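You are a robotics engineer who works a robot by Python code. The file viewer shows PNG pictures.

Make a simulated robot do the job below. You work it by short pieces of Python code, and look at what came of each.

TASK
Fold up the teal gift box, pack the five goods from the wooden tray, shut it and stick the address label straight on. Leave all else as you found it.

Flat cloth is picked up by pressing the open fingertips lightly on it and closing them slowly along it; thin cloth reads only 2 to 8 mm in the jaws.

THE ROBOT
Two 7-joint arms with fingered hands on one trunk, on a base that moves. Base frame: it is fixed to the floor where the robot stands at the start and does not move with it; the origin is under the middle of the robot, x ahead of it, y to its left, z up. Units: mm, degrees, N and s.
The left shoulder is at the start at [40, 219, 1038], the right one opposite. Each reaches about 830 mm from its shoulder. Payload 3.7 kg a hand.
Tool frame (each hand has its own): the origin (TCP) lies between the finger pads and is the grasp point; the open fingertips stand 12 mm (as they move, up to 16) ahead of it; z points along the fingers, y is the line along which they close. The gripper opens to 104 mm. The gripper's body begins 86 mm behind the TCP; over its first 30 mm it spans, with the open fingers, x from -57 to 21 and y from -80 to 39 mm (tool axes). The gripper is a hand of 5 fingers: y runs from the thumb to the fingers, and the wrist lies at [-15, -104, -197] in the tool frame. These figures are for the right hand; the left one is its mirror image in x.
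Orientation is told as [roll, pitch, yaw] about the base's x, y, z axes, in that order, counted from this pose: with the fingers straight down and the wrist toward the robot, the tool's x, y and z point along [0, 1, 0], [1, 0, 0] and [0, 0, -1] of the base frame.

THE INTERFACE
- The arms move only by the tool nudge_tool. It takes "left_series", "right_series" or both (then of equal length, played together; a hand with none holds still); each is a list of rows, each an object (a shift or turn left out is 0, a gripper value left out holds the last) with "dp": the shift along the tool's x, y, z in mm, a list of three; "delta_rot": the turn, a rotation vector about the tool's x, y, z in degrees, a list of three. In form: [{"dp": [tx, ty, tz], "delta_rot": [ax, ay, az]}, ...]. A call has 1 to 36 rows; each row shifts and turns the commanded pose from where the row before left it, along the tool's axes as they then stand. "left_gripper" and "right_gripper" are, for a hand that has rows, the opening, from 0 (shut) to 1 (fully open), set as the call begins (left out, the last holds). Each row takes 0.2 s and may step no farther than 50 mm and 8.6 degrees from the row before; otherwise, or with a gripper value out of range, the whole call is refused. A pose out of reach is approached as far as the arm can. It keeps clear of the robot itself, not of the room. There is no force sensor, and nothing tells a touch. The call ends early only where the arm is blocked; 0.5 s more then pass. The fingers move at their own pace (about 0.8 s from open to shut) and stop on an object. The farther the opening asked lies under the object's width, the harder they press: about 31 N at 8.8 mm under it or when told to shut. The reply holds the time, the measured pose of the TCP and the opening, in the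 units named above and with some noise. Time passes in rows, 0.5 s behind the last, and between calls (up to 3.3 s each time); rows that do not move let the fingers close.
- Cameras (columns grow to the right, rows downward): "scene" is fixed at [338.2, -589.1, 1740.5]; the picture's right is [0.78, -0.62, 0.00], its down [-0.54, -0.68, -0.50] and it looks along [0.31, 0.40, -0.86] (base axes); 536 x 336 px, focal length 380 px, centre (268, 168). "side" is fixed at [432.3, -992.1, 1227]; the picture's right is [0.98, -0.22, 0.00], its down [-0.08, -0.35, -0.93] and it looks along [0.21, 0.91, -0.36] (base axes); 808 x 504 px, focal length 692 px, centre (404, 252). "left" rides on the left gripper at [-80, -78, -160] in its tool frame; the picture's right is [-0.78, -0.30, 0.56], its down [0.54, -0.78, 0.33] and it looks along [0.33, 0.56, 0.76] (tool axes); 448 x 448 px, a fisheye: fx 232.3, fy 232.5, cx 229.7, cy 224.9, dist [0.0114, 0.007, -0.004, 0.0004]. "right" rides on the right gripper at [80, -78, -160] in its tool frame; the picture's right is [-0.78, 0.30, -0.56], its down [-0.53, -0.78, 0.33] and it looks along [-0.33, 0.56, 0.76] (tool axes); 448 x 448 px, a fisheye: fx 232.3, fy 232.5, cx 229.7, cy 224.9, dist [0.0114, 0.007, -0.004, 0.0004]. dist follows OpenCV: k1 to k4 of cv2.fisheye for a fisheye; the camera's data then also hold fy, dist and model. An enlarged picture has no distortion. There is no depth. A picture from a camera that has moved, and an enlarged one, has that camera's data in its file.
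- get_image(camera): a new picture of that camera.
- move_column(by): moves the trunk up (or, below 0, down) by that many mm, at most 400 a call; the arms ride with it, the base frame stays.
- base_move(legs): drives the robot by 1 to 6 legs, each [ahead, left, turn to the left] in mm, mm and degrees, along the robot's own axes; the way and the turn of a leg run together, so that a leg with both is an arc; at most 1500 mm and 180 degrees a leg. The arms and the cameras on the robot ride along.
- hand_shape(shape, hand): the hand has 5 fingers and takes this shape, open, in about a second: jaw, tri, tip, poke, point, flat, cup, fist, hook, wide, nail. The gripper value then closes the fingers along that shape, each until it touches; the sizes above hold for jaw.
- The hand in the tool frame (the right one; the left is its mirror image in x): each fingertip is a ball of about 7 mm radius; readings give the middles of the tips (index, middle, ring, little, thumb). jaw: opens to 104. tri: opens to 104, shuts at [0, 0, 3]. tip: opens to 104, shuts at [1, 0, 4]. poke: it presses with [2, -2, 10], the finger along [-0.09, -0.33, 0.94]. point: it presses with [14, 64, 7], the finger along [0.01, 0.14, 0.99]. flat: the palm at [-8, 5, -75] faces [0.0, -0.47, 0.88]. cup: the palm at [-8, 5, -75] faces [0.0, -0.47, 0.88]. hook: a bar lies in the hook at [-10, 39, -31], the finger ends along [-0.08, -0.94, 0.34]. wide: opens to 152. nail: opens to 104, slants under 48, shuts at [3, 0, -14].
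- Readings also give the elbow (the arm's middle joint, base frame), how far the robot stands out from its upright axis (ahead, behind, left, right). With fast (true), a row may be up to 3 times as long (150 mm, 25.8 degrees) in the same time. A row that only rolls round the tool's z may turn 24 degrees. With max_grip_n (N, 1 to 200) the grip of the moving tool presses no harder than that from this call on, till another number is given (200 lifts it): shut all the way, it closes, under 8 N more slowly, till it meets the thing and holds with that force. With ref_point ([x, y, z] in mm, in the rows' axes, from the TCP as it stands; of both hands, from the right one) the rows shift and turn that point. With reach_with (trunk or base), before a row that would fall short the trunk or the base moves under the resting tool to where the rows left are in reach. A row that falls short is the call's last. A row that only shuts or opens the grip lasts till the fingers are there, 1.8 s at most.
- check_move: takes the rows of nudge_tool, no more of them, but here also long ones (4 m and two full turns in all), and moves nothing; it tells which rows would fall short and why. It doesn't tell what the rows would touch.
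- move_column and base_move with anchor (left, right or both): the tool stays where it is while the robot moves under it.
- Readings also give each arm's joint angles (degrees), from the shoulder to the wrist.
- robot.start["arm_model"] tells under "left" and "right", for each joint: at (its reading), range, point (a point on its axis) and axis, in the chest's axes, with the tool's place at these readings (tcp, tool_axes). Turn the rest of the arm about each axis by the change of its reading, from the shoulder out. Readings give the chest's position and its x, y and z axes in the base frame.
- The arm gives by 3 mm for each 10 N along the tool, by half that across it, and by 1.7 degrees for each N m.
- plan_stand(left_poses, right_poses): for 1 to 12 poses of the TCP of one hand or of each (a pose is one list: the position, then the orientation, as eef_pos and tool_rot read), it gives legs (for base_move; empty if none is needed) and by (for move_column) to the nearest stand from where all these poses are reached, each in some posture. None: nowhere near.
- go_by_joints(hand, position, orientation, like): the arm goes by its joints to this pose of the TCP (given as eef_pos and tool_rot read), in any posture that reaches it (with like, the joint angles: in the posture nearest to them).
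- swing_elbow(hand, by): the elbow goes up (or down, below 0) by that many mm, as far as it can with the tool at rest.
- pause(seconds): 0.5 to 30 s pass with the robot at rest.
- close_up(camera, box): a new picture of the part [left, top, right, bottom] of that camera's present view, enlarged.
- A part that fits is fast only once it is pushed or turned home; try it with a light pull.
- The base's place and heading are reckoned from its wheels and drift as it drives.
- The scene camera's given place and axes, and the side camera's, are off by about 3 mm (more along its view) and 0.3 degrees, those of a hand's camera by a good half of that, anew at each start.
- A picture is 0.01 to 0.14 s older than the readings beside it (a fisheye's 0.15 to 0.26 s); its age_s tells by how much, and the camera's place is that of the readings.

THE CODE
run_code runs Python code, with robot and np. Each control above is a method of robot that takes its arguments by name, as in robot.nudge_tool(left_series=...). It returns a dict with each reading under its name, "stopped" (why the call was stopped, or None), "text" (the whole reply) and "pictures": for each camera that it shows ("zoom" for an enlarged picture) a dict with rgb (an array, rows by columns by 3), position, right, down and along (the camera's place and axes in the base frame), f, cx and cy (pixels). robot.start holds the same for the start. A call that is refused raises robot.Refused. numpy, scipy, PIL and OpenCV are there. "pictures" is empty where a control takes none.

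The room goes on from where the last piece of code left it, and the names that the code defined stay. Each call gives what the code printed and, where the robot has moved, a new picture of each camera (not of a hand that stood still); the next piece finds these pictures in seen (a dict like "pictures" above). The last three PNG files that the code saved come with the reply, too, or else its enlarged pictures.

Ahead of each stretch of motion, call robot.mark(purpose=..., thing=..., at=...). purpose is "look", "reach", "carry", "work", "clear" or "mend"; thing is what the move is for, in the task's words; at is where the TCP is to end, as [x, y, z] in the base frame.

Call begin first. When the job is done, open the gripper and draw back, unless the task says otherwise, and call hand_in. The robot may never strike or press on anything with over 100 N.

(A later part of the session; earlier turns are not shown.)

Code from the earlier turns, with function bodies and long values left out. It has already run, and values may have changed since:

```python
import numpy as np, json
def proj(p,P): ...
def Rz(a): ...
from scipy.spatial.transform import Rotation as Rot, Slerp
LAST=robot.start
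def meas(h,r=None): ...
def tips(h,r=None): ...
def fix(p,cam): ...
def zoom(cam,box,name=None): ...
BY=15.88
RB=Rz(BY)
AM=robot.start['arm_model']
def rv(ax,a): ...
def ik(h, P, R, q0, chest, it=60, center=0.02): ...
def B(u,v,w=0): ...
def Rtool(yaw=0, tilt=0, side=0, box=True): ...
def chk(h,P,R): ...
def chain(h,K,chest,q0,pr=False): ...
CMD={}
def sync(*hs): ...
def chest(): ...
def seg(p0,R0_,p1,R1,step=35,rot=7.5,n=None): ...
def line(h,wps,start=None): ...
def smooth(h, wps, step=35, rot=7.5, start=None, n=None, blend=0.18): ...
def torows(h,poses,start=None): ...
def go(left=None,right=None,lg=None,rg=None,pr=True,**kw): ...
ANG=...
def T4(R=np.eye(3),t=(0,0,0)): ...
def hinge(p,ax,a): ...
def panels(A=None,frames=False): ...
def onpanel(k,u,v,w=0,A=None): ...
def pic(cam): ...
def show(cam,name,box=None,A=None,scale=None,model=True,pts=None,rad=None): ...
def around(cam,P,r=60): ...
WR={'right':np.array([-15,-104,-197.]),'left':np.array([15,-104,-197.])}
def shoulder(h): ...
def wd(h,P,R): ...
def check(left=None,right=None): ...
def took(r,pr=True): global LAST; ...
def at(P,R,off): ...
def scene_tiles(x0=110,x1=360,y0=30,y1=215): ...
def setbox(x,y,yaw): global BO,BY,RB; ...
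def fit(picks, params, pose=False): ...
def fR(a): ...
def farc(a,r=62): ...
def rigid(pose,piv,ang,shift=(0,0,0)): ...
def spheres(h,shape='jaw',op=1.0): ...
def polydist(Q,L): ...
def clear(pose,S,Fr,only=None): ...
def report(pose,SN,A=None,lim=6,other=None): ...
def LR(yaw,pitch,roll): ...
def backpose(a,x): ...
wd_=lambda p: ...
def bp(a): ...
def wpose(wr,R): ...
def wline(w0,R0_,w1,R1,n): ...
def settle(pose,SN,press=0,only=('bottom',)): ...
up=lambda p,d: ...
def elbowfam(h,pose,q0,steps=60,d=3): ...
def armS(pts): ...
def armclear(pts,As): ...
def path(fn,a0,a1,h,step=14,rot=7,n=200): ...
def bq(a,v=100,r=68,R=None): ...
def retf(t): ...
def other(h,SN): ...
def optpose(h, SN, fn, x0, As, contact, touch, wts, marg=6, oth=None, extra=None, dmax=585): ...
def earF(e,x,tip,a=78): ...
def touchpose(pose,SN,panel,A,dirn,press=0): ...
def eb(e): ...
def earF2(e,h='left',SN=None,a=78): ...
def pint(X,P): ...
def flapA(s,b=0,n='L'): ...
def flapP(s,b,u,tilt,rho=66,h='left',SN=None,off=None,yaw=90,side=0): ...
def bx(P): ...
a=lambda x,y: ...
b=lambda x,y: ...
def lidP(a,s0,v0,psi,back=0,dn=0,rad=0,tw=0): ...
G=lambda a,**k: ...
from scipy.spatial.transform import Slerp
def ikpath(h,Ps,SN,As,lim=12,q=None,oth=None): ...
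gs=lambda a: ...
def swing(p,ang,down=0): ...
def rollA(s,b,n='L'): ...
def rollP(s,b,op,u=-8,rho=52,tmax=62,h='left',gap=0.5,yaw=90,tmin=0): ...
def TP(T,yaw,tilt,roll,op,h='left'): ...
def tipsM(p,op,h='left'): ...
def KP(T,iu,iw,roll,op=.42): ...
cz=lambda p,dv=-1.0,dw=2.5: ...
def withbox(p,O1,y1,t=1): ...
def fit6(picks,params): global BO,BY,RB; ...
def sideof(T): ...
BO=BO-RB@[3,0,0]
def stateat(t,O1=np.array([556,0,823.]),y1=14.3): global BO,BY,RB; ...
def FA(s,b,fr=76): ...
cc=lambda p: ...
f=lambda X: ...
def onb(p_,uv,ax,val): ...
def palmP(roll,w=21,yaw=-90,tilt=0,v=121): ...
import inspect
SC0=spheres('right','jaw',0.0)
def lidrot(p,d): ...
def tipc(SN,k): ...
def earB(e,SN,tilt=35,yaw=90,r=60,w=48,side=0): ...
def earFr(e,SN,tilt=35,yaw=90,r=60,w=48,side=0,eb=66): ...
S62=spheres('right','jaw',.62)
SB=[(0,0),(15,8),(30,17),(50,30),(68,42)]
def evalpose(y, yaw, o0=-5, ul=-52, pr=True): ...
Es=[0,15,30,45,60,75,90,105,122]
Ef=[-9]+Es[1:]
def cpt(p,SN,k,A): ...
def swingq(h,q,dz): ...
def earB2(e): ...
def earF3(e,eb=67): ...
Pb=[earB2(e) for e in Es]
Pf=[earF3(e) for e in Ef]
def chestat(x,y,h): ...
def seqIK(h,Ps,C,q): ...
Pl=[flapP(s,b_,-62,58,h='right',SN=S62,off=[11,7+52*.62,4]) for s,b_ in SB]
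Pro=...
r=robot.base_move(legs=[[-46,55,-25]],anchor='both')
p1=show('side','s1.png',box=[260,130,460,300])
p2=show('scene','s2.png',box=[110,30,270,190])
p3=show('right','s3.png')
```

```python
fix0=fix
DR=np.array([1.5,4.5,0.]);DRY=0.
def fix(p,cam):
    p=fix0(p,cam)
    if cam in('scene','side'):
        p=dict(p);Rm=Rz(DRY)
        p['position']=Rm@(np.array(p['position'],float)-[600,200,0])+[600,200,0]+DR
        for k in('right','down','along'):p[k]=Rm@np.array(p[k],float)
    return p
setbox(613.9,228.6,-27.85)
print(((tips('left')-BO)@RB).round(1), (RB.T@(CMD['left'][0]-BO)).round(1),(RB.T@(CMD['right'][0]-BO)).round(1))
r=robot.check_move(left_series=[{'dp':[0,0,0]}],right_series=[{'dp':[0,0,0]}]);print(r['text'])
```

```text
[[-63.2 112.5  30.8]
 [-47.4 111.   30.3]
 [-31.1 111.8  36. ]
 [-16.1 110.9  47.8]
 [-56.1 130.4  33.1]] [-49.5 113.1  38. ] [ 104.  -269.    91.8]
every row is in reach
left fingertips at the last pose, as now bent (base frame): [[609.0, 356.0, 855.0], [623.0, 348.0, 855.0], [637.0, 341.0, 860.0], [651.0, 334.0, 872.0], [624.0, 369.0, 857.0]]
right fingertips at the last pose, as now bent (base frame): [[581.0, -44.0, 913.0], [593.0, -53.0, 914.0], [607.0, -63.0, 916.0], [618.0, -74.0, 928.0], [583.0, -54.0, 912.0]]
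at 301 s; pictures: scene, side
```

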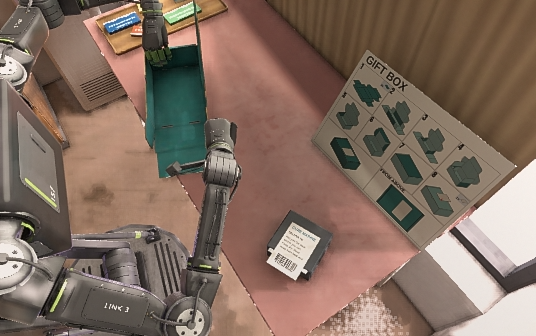

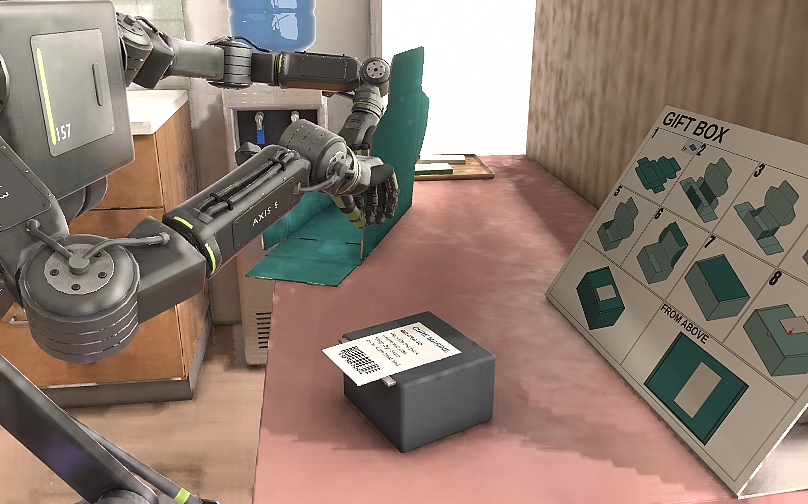

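```python
import re,json
def syncc(keepR=False):
    r=robot.check_move(left_series=[{'dp':[0,0,0]}],right_series=[{'dp':[0,0,0]}])
    for h in('left','right'):
        T=np.array(json.loads(re.search(h+r' fingertips at the last pose[^:]*: (\[\[.*?\]\])',r['text']).group(1)))
        R=CMD[h][1] if keepR else meas(h)[1];L=np.array(LAST[h+'_fingertips'])
        P=(T-L@R.T).mean(0);print(h,'cmd-meas',(RB.T@(P-meas(h)[0])).round(1),'cmd-old',(RB.T@(P-CMD[h][0])).round(1),'rot',np.degrees(Rot.from_matrix(R@CMD[h][1].T).as_rotvec()).round(2))
        CMD[h]=(P,R)
syncc()
Pb=[earB2(e) for e in Es];Pf=[earF3(e) for e in Ef]
U,V=RB[:,0],RB[:,1];W=np.array([0,0,1.])
def sh(p,u=0,v=0,w=0): return (p[0]+RB@np.array([u,v,w],float),p[1])
PA=smooth('right',[sh(Pb[0],16,-28,16),sh(Pb[0],10,0,0)],step=26)
fb=pint(Es,Pb);PB=smooth('right',Pb,step=17,start=PA[-1])
PC=smooth('right',[sh(Pb[-1],-8,-45,3),(B(-45,-205,38),Pb[-1][1]),(B(-100,-232,40),Pf[0][1]),(B(-155,-222,34),Pf[0][1]),sh(Pf[0],-12,0,0)],step=30,start=PB[-1])
PD=smooth('right',Pf,step=17,start=PC[-1])
print(len(PA),len(PB),len(PC),len(PD))
q=ikpath('right',PA,SC0,{'ebR':0},14)
q=ikpath('right',PB[::3],SC0,[{'ebR':e} for e in np.linspace(0,122,len(PB))[::3]],-99,q)
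q=ikpath('right',PC,SC0,{'ebR':67},14,q)
check(right=PA+PB+PC+PD)
```

```text
left cmd-meas [-0.6 -1.4  1.2] cmd-old [-8.6  6.1 -2. ] rot [-0.08  0.06  0.3 ]
right cmd-meas [-0.3 -1.  -0.4] cmd-old [-1.7  5.6  0.1] rot [-0.06  0.47  0.47]
4 9 10 11
0 [ 111. -249.   71.] 436 [ 49  26 -56  97  84 -44 -32] 0 [ 278 -377  952]  ('table', 127)
1 [ 115. -232.   53.] 456 [ 44  22 -53  91  90 -42 -44] 0 [ 274 -355  928]  ('table', 86)
2 [ 114. -214.   39.] 473 [ 40  17 -50  86  93 -42 -53] 0 [ 272 -329  909]  ('table', 64)
3 [ 109. -192.   27.] 483 [ 39  13 -50  83  90 -42 -54] 0 [ 278 -310  903] i1/ebR:10 i2/ebR:11 ('table', 55)
0 [  92. -193.   27.] 469 [ 38  14 -51  87  87 -40 -51] 0 [ 269 -313  898]  ('table', 61)
1 [  44. -180.   29.] 439 [ 36  15 -56  96  77 -36 -39] 0 [ 258 -314  891]  ('table', 60)
2 [   7. -146.   29.] 432 [ 35  11 -61  98  65 -33 -28] 0 [ 265 -293  886]  ('table', 58)
0 [  -0. -141.   31.] 430 [ 36  11 -62  98  62 -32 -25] 0 [ 268 -291  887] l0/ebR:12 l1/ebR:-2 l2/ebR:-6 ltip/ebR:-8 m1/ebR:13 m2/ebR:10 mtip/ebR:8 r0/ebR:7 r1/ebR:1 r2/ebR:1 rtip/ebR:1 t2/ebR:2 ttip/ebR:3 ('table', 72)
1 [ -10. -165.   33.] 408 [ 34  15 -62 104  61 -32 -22] 0 [ 252 -311  886] l2/ebR:12 ltip/ebR:11 m1/ebR:0 m2/ebR:0 mtip/ebR:2 r1/ebR:-3 r2/ebR:-3 rtip/ebR:-0 ('table', 73)
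2 [ -25. -188.   36.] 383 [ 32  19 -62 110  58 -33 -20] 0 [ 233 -327  883]  ('inR', 136)
3 [ -46. -206.   38.] 358 [ 29  22 -61 116  54 -34 -17] 0 [ 212 -336  877]  ('inR', 150)
4 [ -71. -218.   39.] 335 [ 25  24 -61 121  49 -36 -14] 0 [ 191 -338  870] i1/efR:14 i2/efR:12 itip/efR:13 ('inR', 160)
5 [ -95. -230.   40.] 313 [ 21  25 -61 126  45 -37 -12] 0 [ 170 -338  864] m2/efR:13 ('inR', 172)
6 [-123. -235.   39.] 296 [ 16  25 -61 130  39 -39 -10] 0 [ 148 -331  855]  ('inR', 178)
7 [-151. -226.   35.] 290 [ 11  22 -63 131  32 -40  -9] 0 [ 132 -310  843]  ('inR', 175)
8 [-161. -206.   31.] 302 [ 11  18 -65 129  28 -41  -8] 0 [ 136 -288  836]  ('inR', 160)
9 [-161. -176.   25.] 327 [ 12  13 -67 123  26 -40  -8] 0 [ 152 -264  832] l1/efR:12 ('inR', 135)
check 34 rows: ok
at 301 s; pictures: scene, side
```

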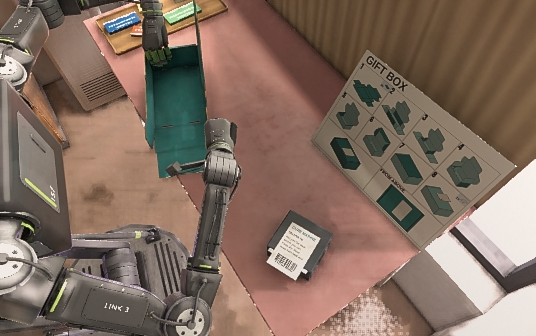

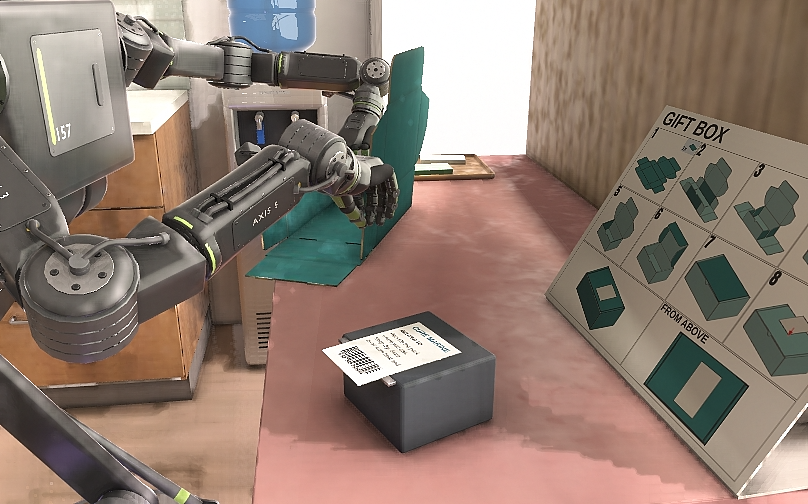

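```python
PC=smooth('right',[sh(Pb[-1],-6,-48,3),(B(-42,-210,38),Pb[-1][1]),(B(-100,-240,40),Pf[0][1]),(B(-158,-226,34),Pf[0][1]),sh(Pf[0],-14,0,0)],step=30,start=PB[-1])
robot.mark(purpose='work',thing='gift box back right ear',at=PB[-1][0].round().tolist())
go(right=PA+PB)
p2=show('scene','s2.png',box=[110,30,270,190],A={'ebR':122})
p1=show('side','s1.png',box=[240,130,440,300],A={'ebR':122})
```

```text
t 304.6 stopped None base [125.1, 25.8, -17.5] chest z 1134.7
left box [-57.5 120.7  34.8] w 1.9 q [  51.   74.  -54.   73.  116. -100. -110.] elbow [ 400.  486. 1082.] err [ 0.6  1.5 -1.2] 0.1
   tips [[-63.1, 112.6, 30.8], [-47.2, 112.7, 31.0], [-30.7, 110.7, 35.9], [-15.2, 112.5, 49.5], [-55.2, 130.0, 32.5]]
right box [   1.1 -113.9   28.7] w 0.0 q [ 38.   6. -64.  93.  60. -31. -23.] elbow [ 283. -271.  890.] err [-1.1 -1.4 -0.6] 0.2
   tips [[-3.6, -107.3, 28.9], [11.1, -108.8, 28.7], [28.1, -111.6, 30.1], [44.0, -116.4, 41.8], [2.7, -114.3, 25.7]]
at 305 s; pictures: scene, right, side, s2.png, s1.png
```

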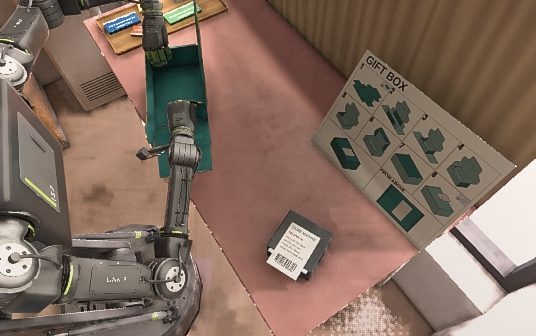

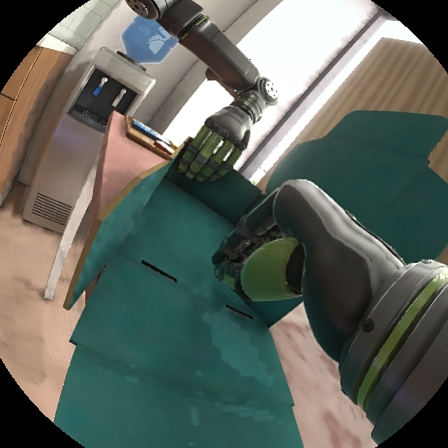

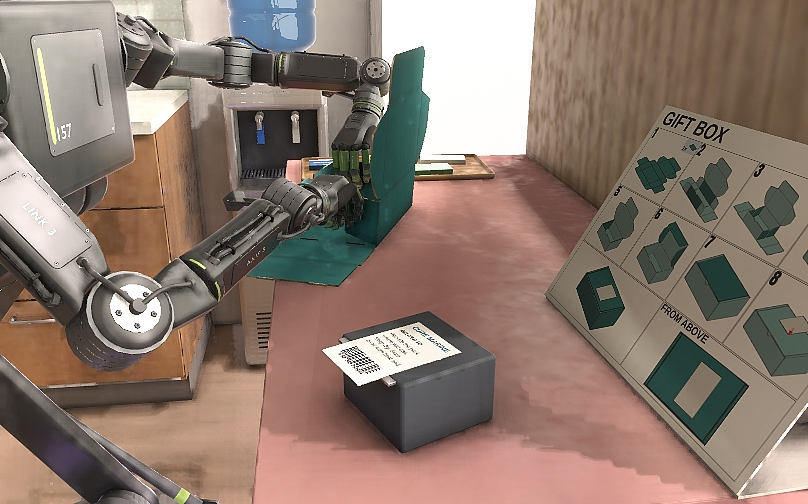

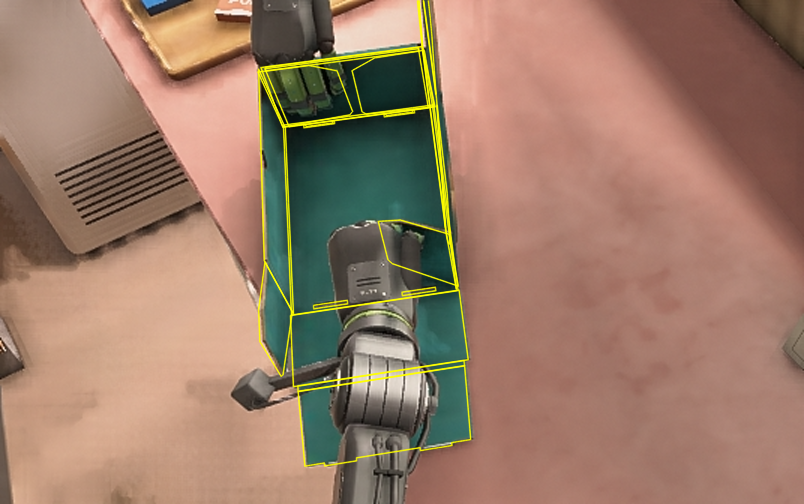

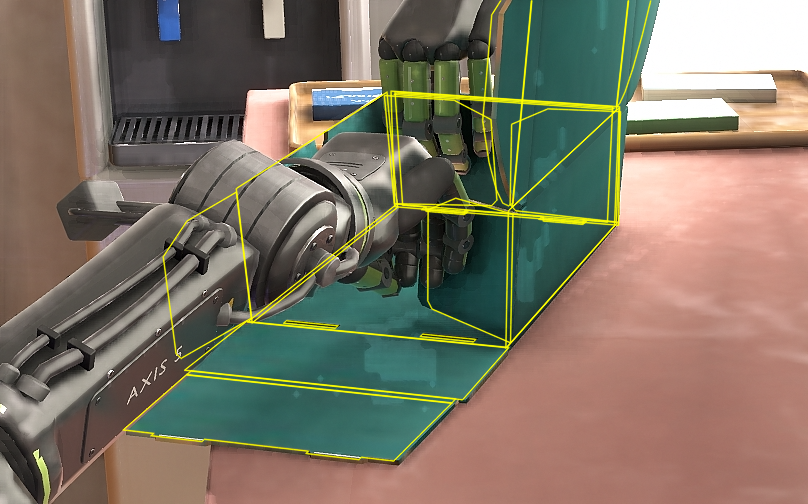

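```python
Ef2=Ef[:-1]+[124];Pf=[earF3(e) for e in Ef2]
PD=smooth('right',Pf,step=17,start=PC[-1])
robot.mark(purpose='work',thing='gift box front right ear',at=PD[-1][0].round().tolist())
go(right=PC+PD)
p2=show('scene','s2.png',box=[110,30,270,190],A={'ebR':66,'efR':124})
p1=show('side','s1.png',box=[240,130,440,300],A={'ebR':66,'efR':124})
p3=show('right','s3.png',A={'ebR':66,'efR':124})
```

```text
t 309.3 stopped None base [125.1, 25.8, -17.5] chest z 1134.8
left box [-59.4 128.5  35.1] w 2.4 q [  52.   75.  -54.   72.  115. -100. -111.] elbow [ 400.  485. 1084.] err [-1.4  9.3 -0.9] 1.0
   tips [[-64.6, 123.1, 32.0], [-49.4, 125.9, 34.7], [-33.2, 124.4, 37.1], [-17.8, 119.7, 46.2], [-61.7, 142.5, 32.2]]
right box [ -21.5 -112.1   29.9] w 0.0 q [ 35.   6. -64.  97.  53. -32. -18.] elbow [ 270. -267.  882.] err [ 3.1 -4.5  0.3] 0.6
   tips [[-28.5, -108.2, 28.0], [-10.7, -111.6, 29.0], [5.9, -108.5, 32.1], [21.4, -115.0, 42.9], [-21.2, -114.0, 24.4]]
at 309 s; pictures: scene, right, left, side, s2.png, s1.png, s3.png
```

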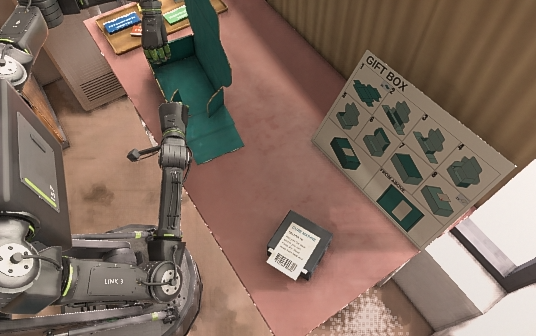

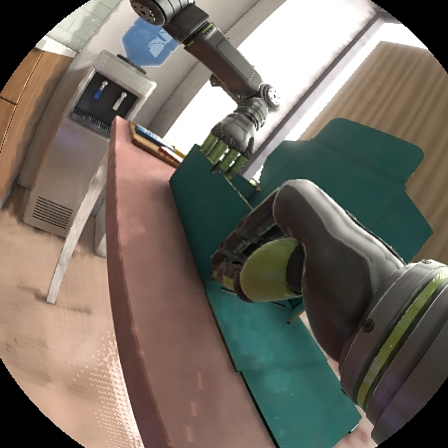

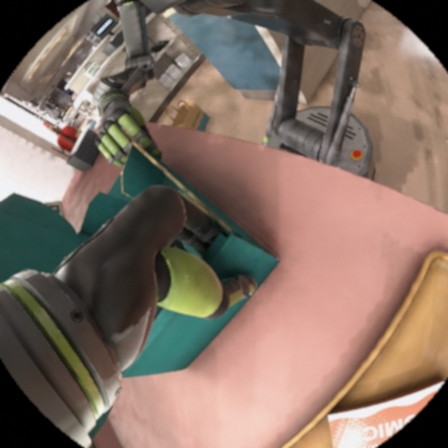

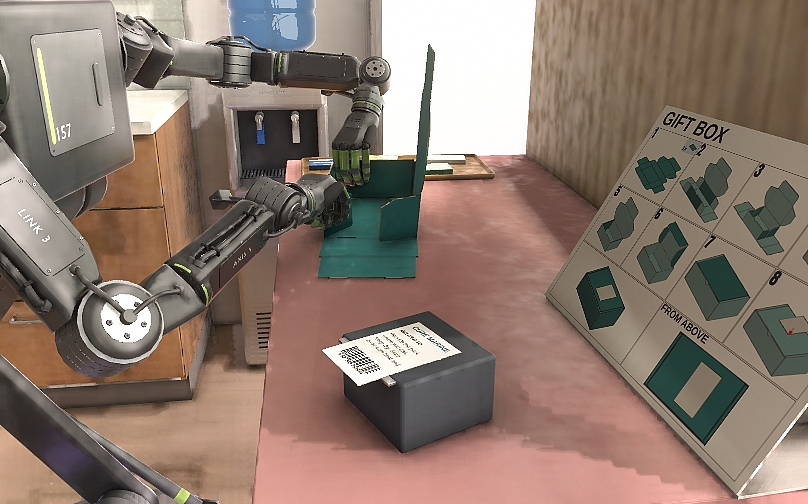

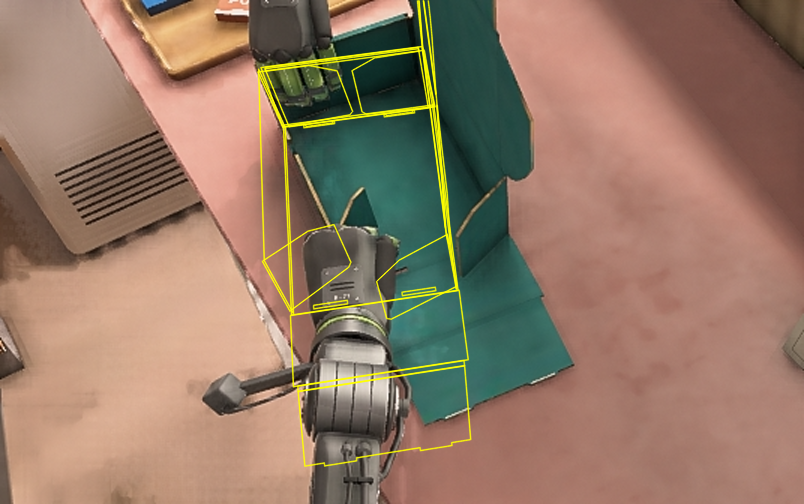

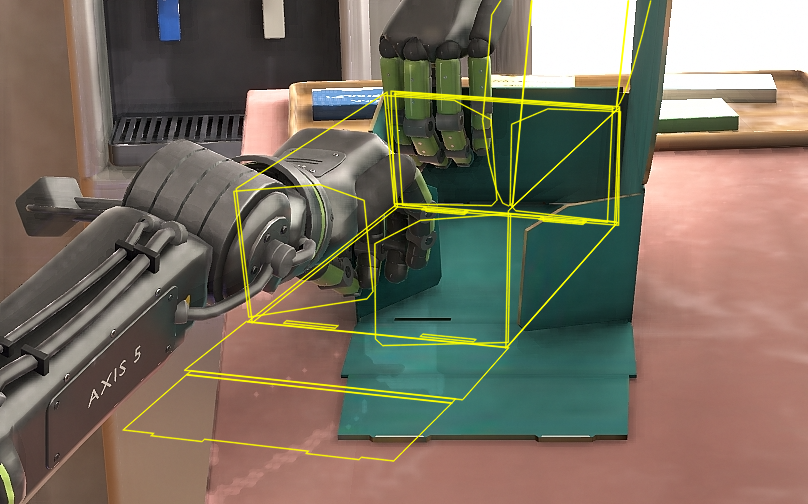

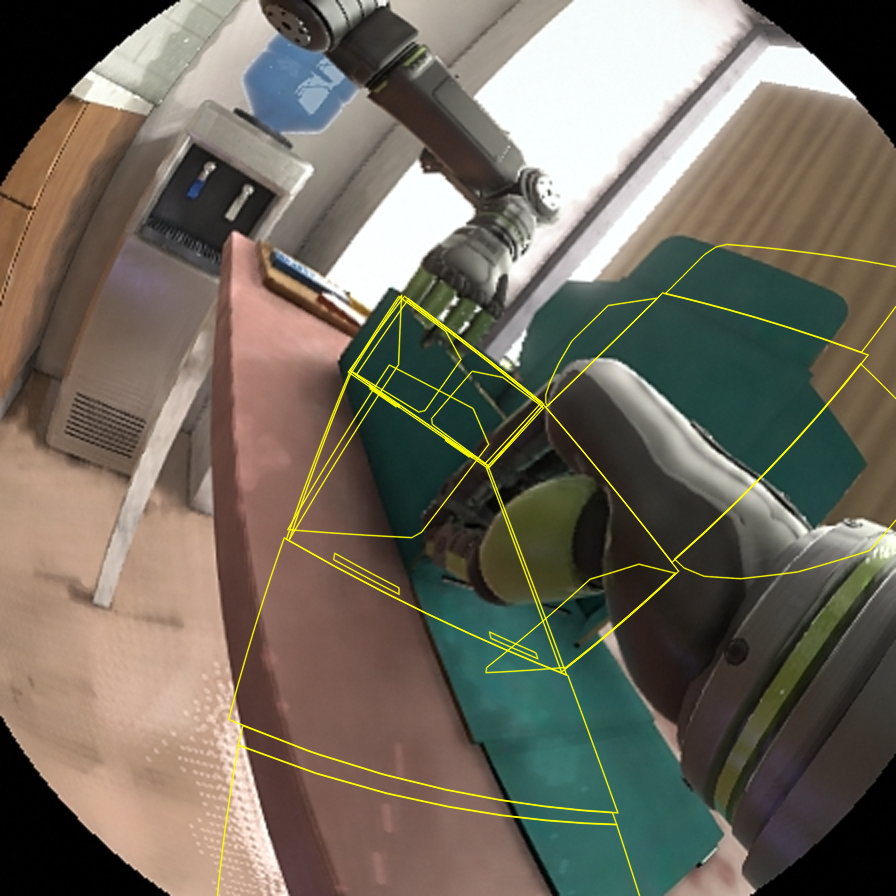

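```python
OP=(BO.copy(),BY)
fit([(p1,(628,436),'inR',(73,-292,0)),(p1,(338,436),'inR',(-73,-292,0)),(p1,(636,375),'sideR',(80,-206.5,0)),(p1,(423,319),'bottom',(-42+84,-119.3,0)) if 0 else (p1,(423,319),'bottom',(-42,-119.3,0)),
     (p2,a(574,365),'inR',(73,-292,0)),(p2,a(426,424),'inR',(-73,-292,0)),(p2,a(543,295),'sideR',(80,-206.5,0)),(p2,a(410,10),'sideL',(80,206.5,-3))],[],pose=True)
ANG.update(efR=150,ebR=66)
fit([(p2,a(362,187),'efR',(-142,-197,0)),(p1,(441,277),'efR',(-82,-195,0)),(p2,a(459,237),'ebR',(142,-197,0)),(p1,(523,328),'ebR',(82,-195,0)),(p1,(526,230),'ebR',(142,-197,0))],['efR','ebR'])
p2=show('scene','s2.png',box=[130,20,270,160])
p1=show('side','s1.png',box=[300,140,440,290])
print(((tips('left')-BO)@RB).round(1),report(meas('right'),SC0,None,10))
```

```text
{} [654.1 243.9 823. ] -12.6 res [0.8 0.8 0.7 1.  0.4 1.1 1.2 2.4]
{'efR': 143.0, 'ebR': 58.4} [654.1 243.9 823. ] -12.6 res [0.1 3.1 4.9 5.5 4.5]
[[-65.8 112.   32. ]
 [-50.4 110.8  34.7]
 [-35.2 105.1  37.1]
 [-21.5  96.5  46.2]
 [-57.9 130.   32.2]] i0/front:5 i1/front:-1 i2/front:-1 itip/front:-0 m0/front:4 m1/front:1 m2/front:-1 mtip/front:-1 ttip/front:1 i0/efR:6 i1/efR:-1 i2/efR:0 itip/efR:1 m0/efR:6 m1/efR:-5 m2/efR:-5 mtip/efR:-3 ttip/efR:1
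at 309 s; pictures: s2.png, s1.png
```

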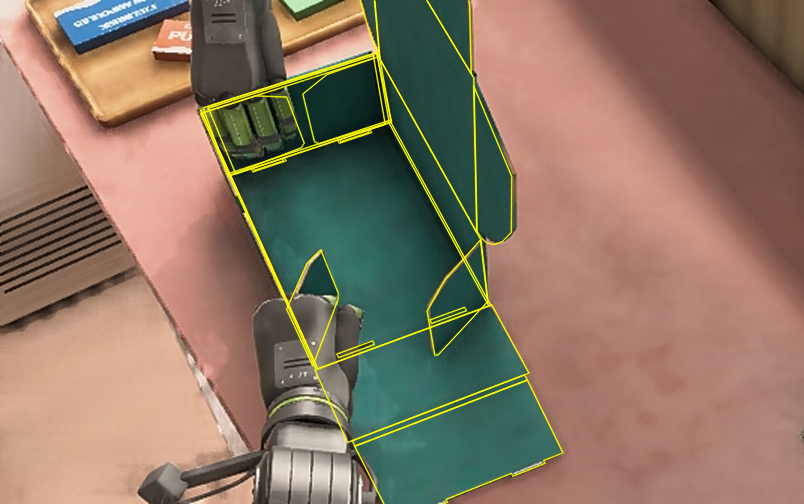

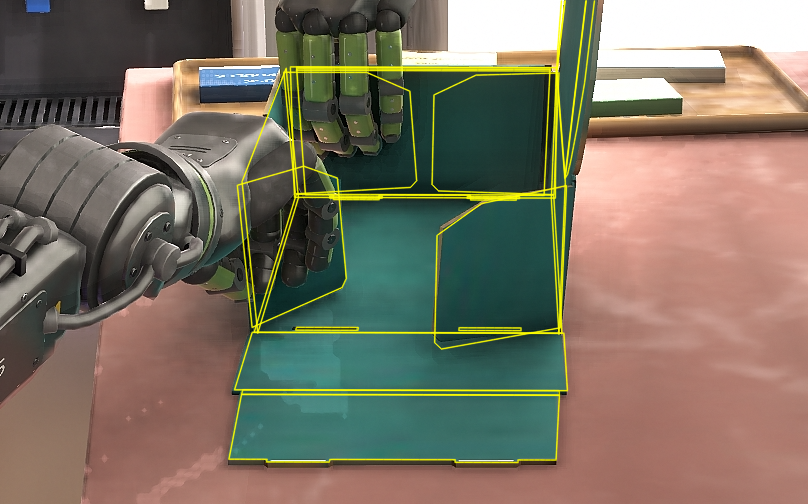

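```python
NP=(BO.copy(),BY)
pc=CMD['right']
setbox(OP[0][0],OP[0][1],OP[1])
PE=smooth('right',[sh(pc,-6,-22,1),sh(pc,-14,-70,8),sh(pc,-22,-140,20)],step=24)
robot.mark(purpose='clear',thing='gift box front right ear',at=PE[-1][0].round().tolist())
go(right=PE)
p2=show('scene','s2.png',box=[120,20,280,180],A={'efR':75})
p1=show('side','s1.png',box=[240,130,440,300],A={'efR':75})
p3=show('right','s3.png',A={'efR':75})
```

```text
t 311.0 stopped None base [125.1, 25.8, -17.5] chest z 1135.7
left box [-58.  120.1  36. ] w 2.3 q [  51.   74.  -54.   72.  116. -100. -111.] elbow [ 402.  484. 1079.] err [0.  0.9 0. ] 0.2
   tips [[-64.1, 111.2, 31.8], [-47.8, 114.3, 34.5], [-31.9, 115.8, 38.2], [-16.0, 109.7, 47.7], [-61.1, 130.8, 33.0]]
right box [ -46.2 -244.3   52.8] w 0.0 q [ 29.  29. -59. 122.  57. -34. -16.] elbow [ 194. -372.  889.] err [0.4 3.4 3.2] 0.2
   tips [[-52.2, -241.4, 51.6], [-34.9, -239.5, 53.2], [-18.8, -240.5, 55.0], [-5.1, -246.5, 66.1], [-45.6, -242.8, 52.8]]
at 311 s; pictures: scene, right, left, side, s2.png, s1.png, s3.png
```

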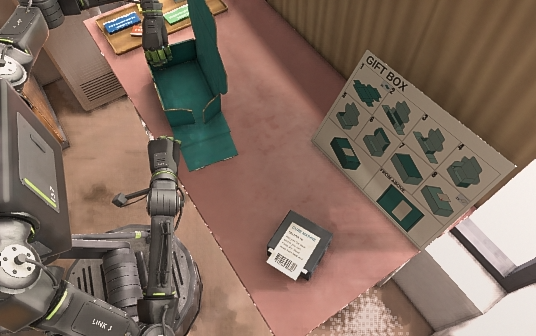

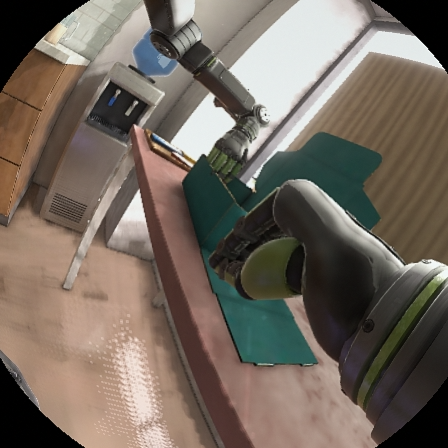

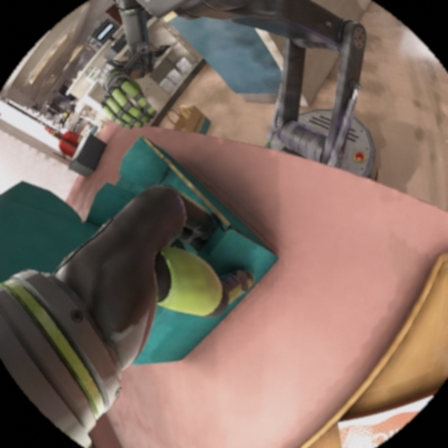

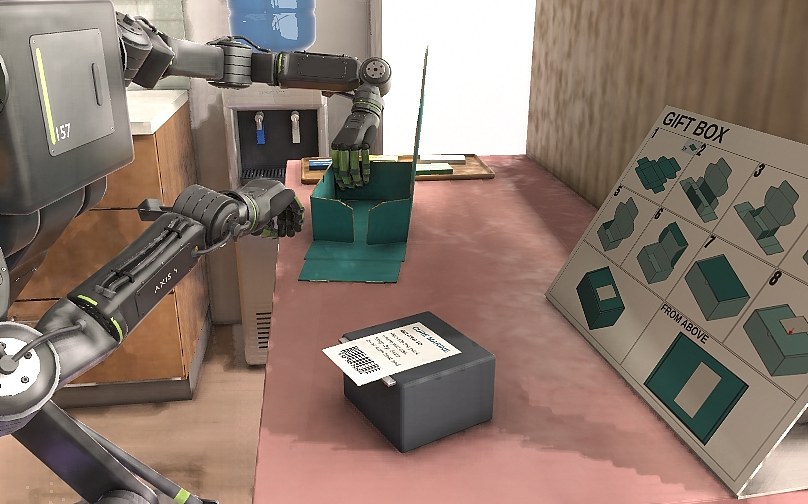

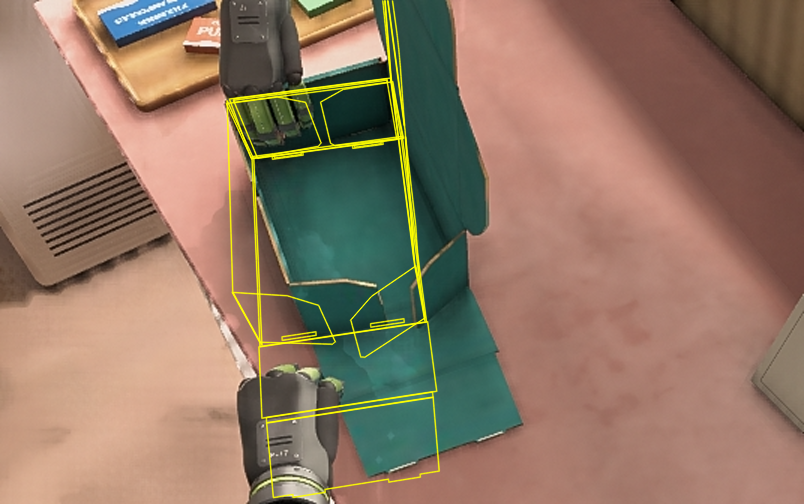

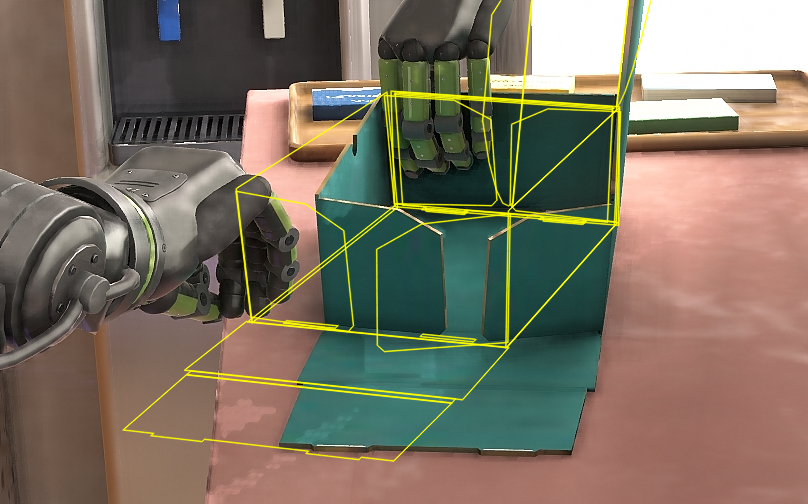

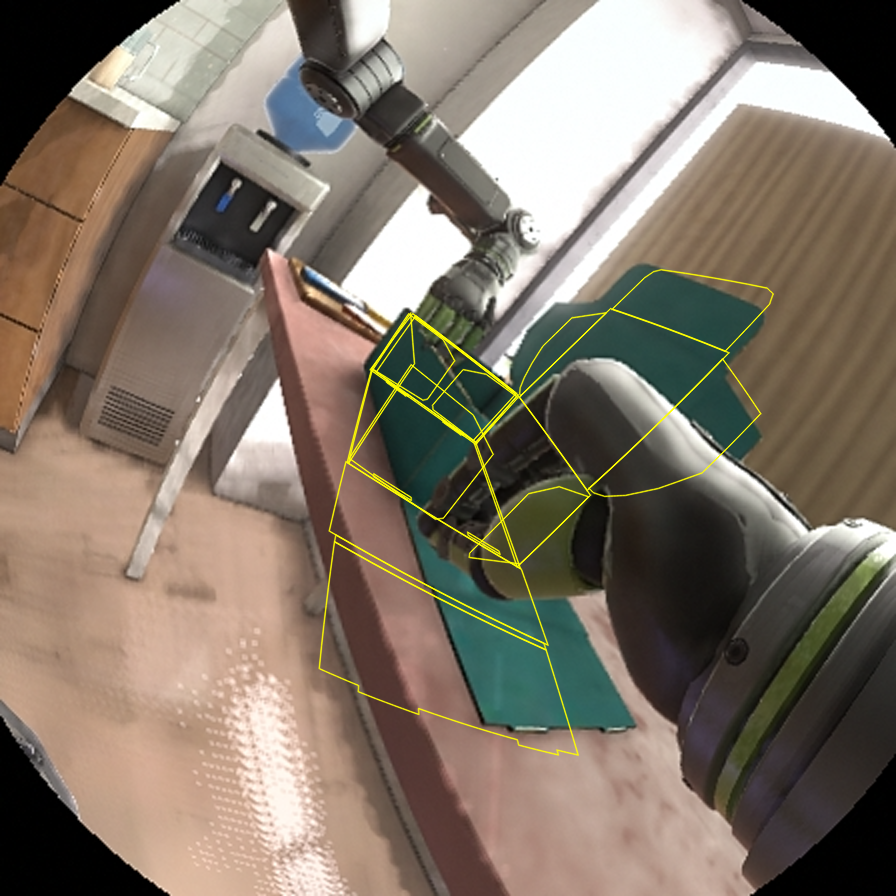

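```python
ANG.update(efR=75,ebR=60,front=87)
fit([(p1,(571,451),'inR',(73,-292,0)),(p1,(280,443),'inR',(-73,-292,0)),(p1,(596,388),'sideR',(80,-206.5,0)),
     (p2,a(522,424),'inR',(73,-292,0)),(p2,a(370,476),'inR',(-73,-292,0)),(p2,a(498,350),'sideR',(80,-206.5,0)),(p2,a(385,56),'sideL',(80,206.5,-3)),
     (p2,a(377,286),'efR',(-142,-197,-1.5)),(p1,(442,234),'efR',(-142,-197,-1.5)),(p2,a(413,290),'ebR',(142,-197,-1.5)),(p1,(488,239),'ebR',(142,-197,-1.5)),(p1,(318,196),'front',(-160,-123,-1.5)),(p2,a(289,283),'front',(-160,-123,-1.5)),(p2,a(467,232),'back',(160,-123,-1.5))],['efR','ebR','front','back'],pose=True)
p2=show('scene','s2.png',box=[130,20,270,170])
p1=show('side','s1.png',box=[280,140,440,290])
print(((tips('left')-BO)@RB).round(1))
```

```text
{'efR': 74.3, 'ebR': 60.0, 'front': 87.8, 'back': 86.0} [641.9 230.2 823. ] -16.36 res [0.2 0.2 0.3 1.  1.9 1.5 1.2 0.2 0.2 0.9 1.6 0.6 0.6 1.9]
[[-67.  112.3  31.8]
 [-50.4 112.   34.5]
 [-34.5 110.4  38.2]
 [-20.2 101.2  47.7]
 [-60.2 130.9  33. ]]
at 311 s; pictures: s2.png, s1.png
```

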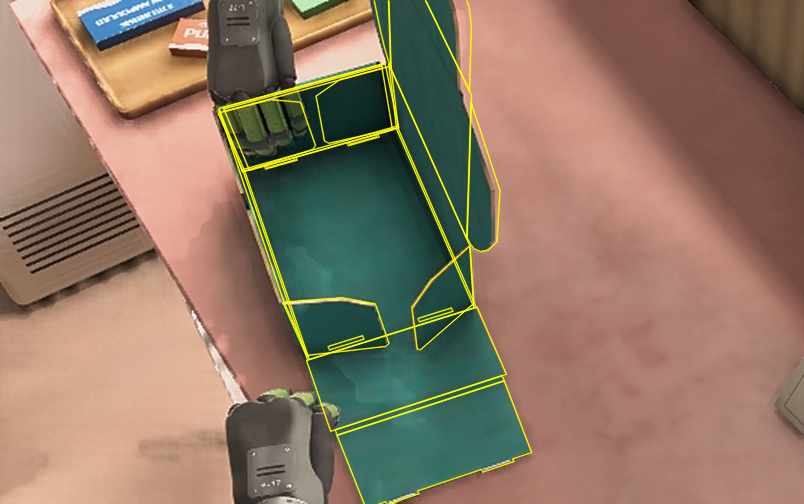

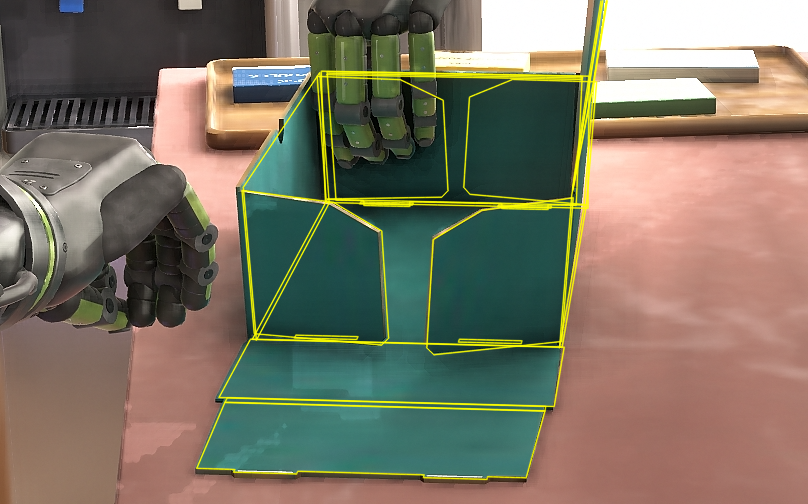

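```python
ANG['lid']=-2
O0,Y0=BO.copy(),BY
O1=np.array([596,226,823.]);Y1=-30.5
setbox(O1[0],O1[1],Y1)
def TPL(T,tilt,op,yaw=-90): 
    R=Rtool(yaw,tilt);return at(B(*T),R,[0,-8-52*op,3-op])
for op,e in((1,{}),(.6,{'efR':80,'ebR':80}),(.45,{'efR':93,'ebR':93}),(.35,{'efR':100,'ebR':100})):
    p=TPL((-9,-73,6.3),20,op);SN=spheres('left','jaw',op)
    print(op,bx(p[0]),wd('left',*p),tipsM(p,op),report(p,SN,e,12))
    if op<.5:
        for s in(60,70,80):print('   ',s,report(p,SN,{**e,**flapA(s,s*.6,'R')},12))
S8=spheres('right','jaw',.8)
def flapR(s,b_,u=-60,tilt=60,rho=62,op=.8,SN=None): return flapP(s,b_,u,tilt,rho=rho,h='right',SN=SN or S8,off=[11,7+52*op,4])
SB=[(0,0),(10,6),(20,12),(35,21),(50,30),(62,38),(72,45)]
Pl=[flapR(s,b_,u=np.interp(s,[10,60],[-60,-35]),tilt=np.interp(s,[20,72],[60,48]),rho=np.interp(s,[0,30],[66,58])) for s,b_ in SB]
ph=TPL((-9,-73,6.3),20,.4)
q=ikpath('right',Pl,S8,[{**flapA(s,b_,'R'),'efR':95,'ebR':95} for s,b_ in SB],16,oth=(ph,spheres('left','jaw',.4)))
for p,(s,b_) in zip(Pl,SB):
    A=flapA(s,b_,'R');Fr=panels(A,True);d=clear(p,S8[0],Fr,['inR'])['inR'];i=d.argmin();P=p[0]+p[1]@S8[0][i,:3];M=Fr['inR'][0];print(S8[1][i],((P-M[:3,3])@M[:3,:3]).round(),tipsM(p,.8,'right'))
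setbox(O0[0],O0[1],Y0)
```

```text
1 [  -9. -129.   29.] 414.0 [[-15, -185, 46], [2, -186, 45], [19, -185, 49], [34, -176, 66], [-9, -73, 6]] t2/bottom:7 ttip/bottom:-2 i0/efR:10 i1/efR:9 l0/ebR:9 l1/ebR:-3 l2/ebR:1 r1/ebR:8 r2/ebR:12 t2/table:10 ttip/table:1
0.6 [  -9. -109.   22.] 427.0 [[-15, -146, 32], [2, -146, 31], [19, -146, 35], [34, -139, 50], [-9, -73, 6]] t2/bottom:6 ttip/bottom:-2 i0/efR:2 i1/efR:-9 i2/efR:-3 itip/efR:3 m1/efR:7 m2/efR:7 mtip/efR:5 l0/ebR:6 l1/ebR:-8 l2/ebR:-9 ltip/ebR:-1 m0/ebR:10 m1/ebR:6 m2/ebR:5 mtip/ebR:3 r0/ebR:4 r1/ebR:-2 r2/ebR:3 rtip/ebR:3 t2/table:9 ttip/table:1
0.45 [  -9. -102.   19.] 432.0 [[-15, -131, 26], [2, -132, 26], [18, -131, 30], [33, -126, 44], [-9, -73, 6]] t2/bottom:5 ttip/bottom:-2 i0/efR:-4 i1/efR:-6 i2/efR:-0 itip/efR:4 m0/efR:10 m1/efR:11 m2/efR:9 mtip/efR:6 l0/ebR:3 l1/ebR:-8 l2/ebR:-10 ltip/ebR:-3 m0/ebR:8 m1/ebR:10 m2/ebR:8 mtip/ebR:5 r0/ebR:-1 r1/ebR:2 r2/ebR:4 rtip/ebR:3 t2/table:8 ttip/table:1
    60 t2/bottom:5 ttip/bottom:-2 i0/efR:-4 i1/efR:-6 i2/efR:-0 itip/efR:4 m0/efR:10 m1/efR:11 m2/efR:9 mtip/efR:6 l0/ebR:3 l1/ebR:-8 l2/ebR:-10 ltip/ebR:-3 m0/ebR:8 m1/ebR:10 m2/ebR:8 mtip/ebR:5 r0/ebR:-1 r1/ebR:2 r2/ebR:4 rtip/ebR:3 i2/sideR:4 itip/sideR:-1 m1/sideR:5 m2/sideR:-0 mtip/sideR:-1 r1/sideR:11 r2/sideR:4 rtip/sideR:2 t2/table:8 ttip/table:1
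    70 t2/bottom:5 ttip/bottom:-2 i0/efR:-4 i1/efR:-6 i2/efR:-0 itip/efR:4 m0/efR:10 m1/efR:11 m2/efR:9 mtip/efR:6 l0/ebR:3 l1/ebR:-8 l2/ebR:-10 ltip/ebR:-3 m0/ebR:8 m1/ebR:10 m2/ebR:8 mtip/ebR:5 r0/ebR:-1 r1/ebR:2 r2/ebR:4 rtip/ebR:3 i1/sideR:5 i2/sideR:-2 itip/sideR:-5 l2/sideR:10 ltip/sideR:6 m1/sideR:-4 m2/sideR:-7 mtip/sideR:-6 r1/sideR:2 r2/sideR:-3 rtip/sideR:-4 m1/stripR:5 r1/stripR:11 m1/inR:8 t2/table:8 ttip/table:1
    80 t2/bottom:5 ttip/bottom:-2 i0/efR:-4 i1/efR:-6 i2/efR:-0 itip/efR:4 m0/efR:10 m1/efR:11 m2/efR:9 mtip/efR:6 l0/ebR:3 l1/ebR:-8 l2/ebR:-10 ltip/ebR:-3 m0/ebR:8 m1/ebR:10 m2/ebR:8 mtip/ebR:5 r0/ebR:-1 r1/ebR:2 r2/ebR:4 rtip/ebR:3 i0/sideR:11 i1/sideR:-3 i2/sideR:-8 itip/sideR:-8 l1/sideR:8 l2/sideR:1 ltip/sideR:-2 m0/sideR:1 m1/sideR:-9 m2/sideR:-6 mtip/sideR:-7 r0/sideR:8 r1/sideR:-8 r2/sideR:-9 rtip/sideR:-8 i0/stripR:12 i1/stripR:12 m0/stripR:-0 m1/stripR:-1 r0/stripR:6 r1/stripR:0 i0/inR:5 l0/inR:12 m0/inR:-1 m1/inR:5 palm/inR:8 r0/inR:3 r1/inR:4 t2/table:8 ttip/table:1
0.35 [ -9. -97.  18.] 436.0 [[-15, -122, 23], [2, -122, 23], [18, -121, 27], [33, -117, 40], [-9, -73, 6]] t2/bottom:4 ttip/bottom:-2 i0/efR:-6 i1/efR:-5 i2/efR:-0 itip/efR:2 m0/efR:10 m2/efR:9 mtip/efR:6 l0/ebR:2 l1/ebR:-7 l2/ebR:-9 ltip/ebR:-6 m0/ebR:8 m1/ebR:12 m2/ebR:7 mtip/ebR:4 r0/ebR:-2 r1/ebR:3 r2/ebR:2 rtip/ebR:1 t2/table:7 ttip/table:1
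    60 t2/bottom:4 ttip/bottom:-2 i0/efR:-6 i1/efR:-5 i2/efR:-0 itip/efR:2 m0/efR:10 m2/efR:9 mtip/efR:6 l0/ebR:2 l1/ebR:-7 l2/ebR:-9 ltip/ebR:-6 m0/ebR:8 m1/ebR:12 m2/ebR:7 mtip/ebR:4 r0/ebR:-2 r1/ebR:3 r2/ebR:2 rtip/ebR:1 i2/sideR:10 itip/sideR:6 m1/sideR:10 m2/sideR:6 mtip/sideR:6 r2/sideR:10 rtip/sideR:8 t2/table:7 ttip/table:1
    70 t2/bottom:4 ttip/bottom:-2 i0/efR:-6 i1/efR:-5 i2/efR:-0 itip/efR:2 m0/efR:10 m2/efR:9 mtip/efR:6 l0/ebR:2 l1/ebR:-7 l2/ebR:-9 ltip/ebR:-6 m0/ebR:8 m1/ebR:12 m2/ebR:7 mtip/ebR:4 r0/ebR:-2 r1/ebR:3 r2/ebR:2 rtip/ebR:1 i1/sideR:11 i2/sideR:5 itip/sideR:3 m1/sideR:2 m2/sideR:-0 mtip/sideR:2 r1/sideR:8 r2/sideR:4 rtip/sideR:4 t2/table:7 ttip/table:1
    80 t2/bottom:4 ttip/bottom:-2 i0/efR:-6 i1/efR:-5 i2/efR:-0 itip/efR:2 m0/efR:10 m2/efR:9 mtip/efR:6 l0/ebR:2 l1/ebR:-7 l2/ebR:-9 ltip/ebR:-6 m0/ebR:8 m1/ebR:12 m2/ebR:7 mtip/ebR:4 r0/ebR:-2 r1/ebR:3 r2/ebR:2 rtip/ebR:1 i1/sideR:4 i2/sideR:-0 itip/sideR:-1 l2/sideR:9 ltip/sideR:7 m0/sideR:7 m1/sideR:-7 m2/sideR:-7 mtip/sideR:-2 r1/sideR:-1 r2/sideR:-3 rtip/sideR:-0 m0/stripR:6 m1/stripR:4 r0/stripR:12 r1/stripR:7 i0/inR:10 m0/inR:5 m1/inR:9 r0/inR:9 r1/inR:10 t2/table:7 ttip/table:1
0 [ -71. -306.  -74.] 420 [ 25  42 -90 101  27  35   2] 0 [ 139 -410  910] l2/inR:14 ltip/inR:13 m1/inR:0 m2/inR:7 r1/inR:5 r2/inR:8 ('table', 200)
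1 [ -71. -306.  -32.] 383 [ 20  45 -81 110  19  27   9] 0 [ 116 -417  914] i1/inR:15 i2/inR:15 itip/inR:15 l2/inR:14 ltip/inR:11 m1/inR:0 m2/inR:2 mtip/inR:15 r1/inR:5 r2/inR:4 rtip/inR:13 ('table', 200)
2 [ -66. -296.    5.] 356 [ 22  45 -78 116  19  20  12] 0 [ 120 -421  919] i1/inR:14 i2/inR:11 itip/inR:10 l2/inR:16 ltip/inR:11 m1/inR:0 m2/inR:0 mtip/inR:10 r1/inR:6 r2/inR:4 rtip/inR:9 ('table', 200)
3 [ -59. -269.   52.] 320 [ 26  43 -75 124  21   5  15] 0 [ 145 -417  919] i1/inR:16 i2/inR:8 itip/inR:4 ltip/inR:13 m1/inR:3 m2/inR:0 mtip/inR:4 r1/inR:9 r2/inR:5 rtip/inR:4 ('table', 200)
4 [ -51. -231.   85.] 310 [ 32  35 -73 127  25  -9  17] 0 [ 188 -397  912] i2/inR:6 itip/inR:1 ltip/inR:15 m1/inR:8 m2/inR:1 mtip/inR:0 r1/inR:15 r2/inR:5 rtip/inR:2 ('table', 200)
5 [ -46. -197.  100.] 319 [ 36  28 -72 125  27 -18  17] 0 [ 225 -370  907] i2/inR:7 itip/inR:1 m1/inR:15 m2/inR:4 mtip/inR:-0 r2/inR:8 rtip/inR:3 ('table', 200)
6 [ -46. -167.  104.] 334 [ 38  21 -72 121  28 -24  17] 0 [ 250 -343  903] i2/inR:8 itip/inR:1 m2/inR:5 mtip/inR:0 r2/inR:10 rtip/inR:4 ('table', 200)
m1 [ -60. -302.   -8.] [[-77, -279, -33], [-60, -278, -33], [-43, -281, -31], [-28, -298, -24], [-71, -329, -118]]
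m1 [ -60. -297.  -11.] [[-77, -279, 9], [-60, -279, 8], [-43, -282, 11], [-28, -298, 18], [-71, -329, -76]]
m1 [ -55. -297.  -11.] [[-72, -269, 46], [-55, -268, 45], [-38, -271, 48], [-23, -287, 55], [-66, -319, -39]]
m2 [ -48. -287.  -12.] [[-65, -239, 91], [-48, -239, 91], [-31, -242, 94], [-16, -257, 102], [-59, -294, 10]]
mtip [ -40. -270.  -10.] [[-57, -199, 122], [-40, -199, 122], [-23, -201, 125], [-8, -217, 134], [-51, -259, 45]]
mtip [ -35. -271.  -10.] [[-52, -164, 136], [-35, -163, 135], [-18, -165, 138], [-3, -180, 148], [-46, -227, 61]]
mtip [ -35. -270.  -11.] [[-52, -132, 138], [-35, -131, 138], [-18, -134, 141], [-3, -148, 151], [-46, -198, 66]]
at 311 s; pictures: none, as the robot has not moved
```

```python
Lc=CMD['left'];N=9
tt=(1-np.cos(np.linspace(0,np.pi,N+1)[1:]))/2*.6+np.linspace(0,1,N+1)[1:]*.4
Lend=withbox(Lc,O1,Y1);Lend=(Lend[0],Rz(-2.5)@Lend[1])
fl=pint([0,1],[Lc,Lend]);PL=[fl(t) for t in tt]
setbox(O1[0],O1[1],Y1)
pre=sh(Pl[0],-8,-52,-8);pr0=CMD['right'];print(bx(pr0[0]),bx(pre[0]))
sl=Slerp([0,1],Rot.from_matrix([pr0[1],pre[1]]))
PR=smooth('right',[(B(-50,-305,52),sl(.3).as_matrix()),(B(-70,-358,10),sl(.65).as_matrix()),pre],step=22)
q=np.array(LAST['right_joint angles'],float)
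for i,p in enumerate(PR):
    t=tt[min(i,N-1)];O=O0+(O1-O0)*t;setbox(O[0],O[1],Y0+(Y1-Y0)*t)
    q,e,pts=ik('right',*p,q,chest())
    print(i,p[0].round(),wd('right',*p),round(e),pts[3].round(),report(p,S8,None,25),armclear(pts,[{}]))
setbox(O0[0],O0[1],Y0)
ok=check(left=PL,right=PR+Pl)
```

```text
[ -21. -238.   50.] [ -79. -358.  -82.]
0 [438.  18. 874.] 314.0 0 [ 167. -389.  898.]  ('table', 200)
1 [421.   5. 875.] 301.0 0 [ 145. -405.  907.]  ('table', 200)
2 [404.  -7. 875.] 291.0 0 [ 126. -422.  921.]  ('table', 200)
3 [389. -19. 873.] 286.0 0 [ 114. -442.  943.]  ('table', 200)
4 [372. -33. 861.] 290.0 0 [  45. -406.  908.]  ('table', 200)
5 [359. -44. 845.] 303.0 0 [  -9. -348.  882.]  ('table', 200)
6 [353. -47. 828.] 321.0 0 [ -31. -304.  868.]  ('table', 200)
7 [350. -47. 810.] 340.0 0 [ -38. -277.  862.]  ('table', 200)
8 [348. -46. 790.] 363.0 0 [ -40. -253.  857.]  ('table', 200)
9 [347. -45. 767.] 389.0 0 [ -37. -232.  852.]  ('table', 200)
10 [346. -43. 741.] 417.0 0 [ -30. -215.  846.]  ('table', 200)
check 18 rows: ok
at 311 s; pictures: scene, side
```

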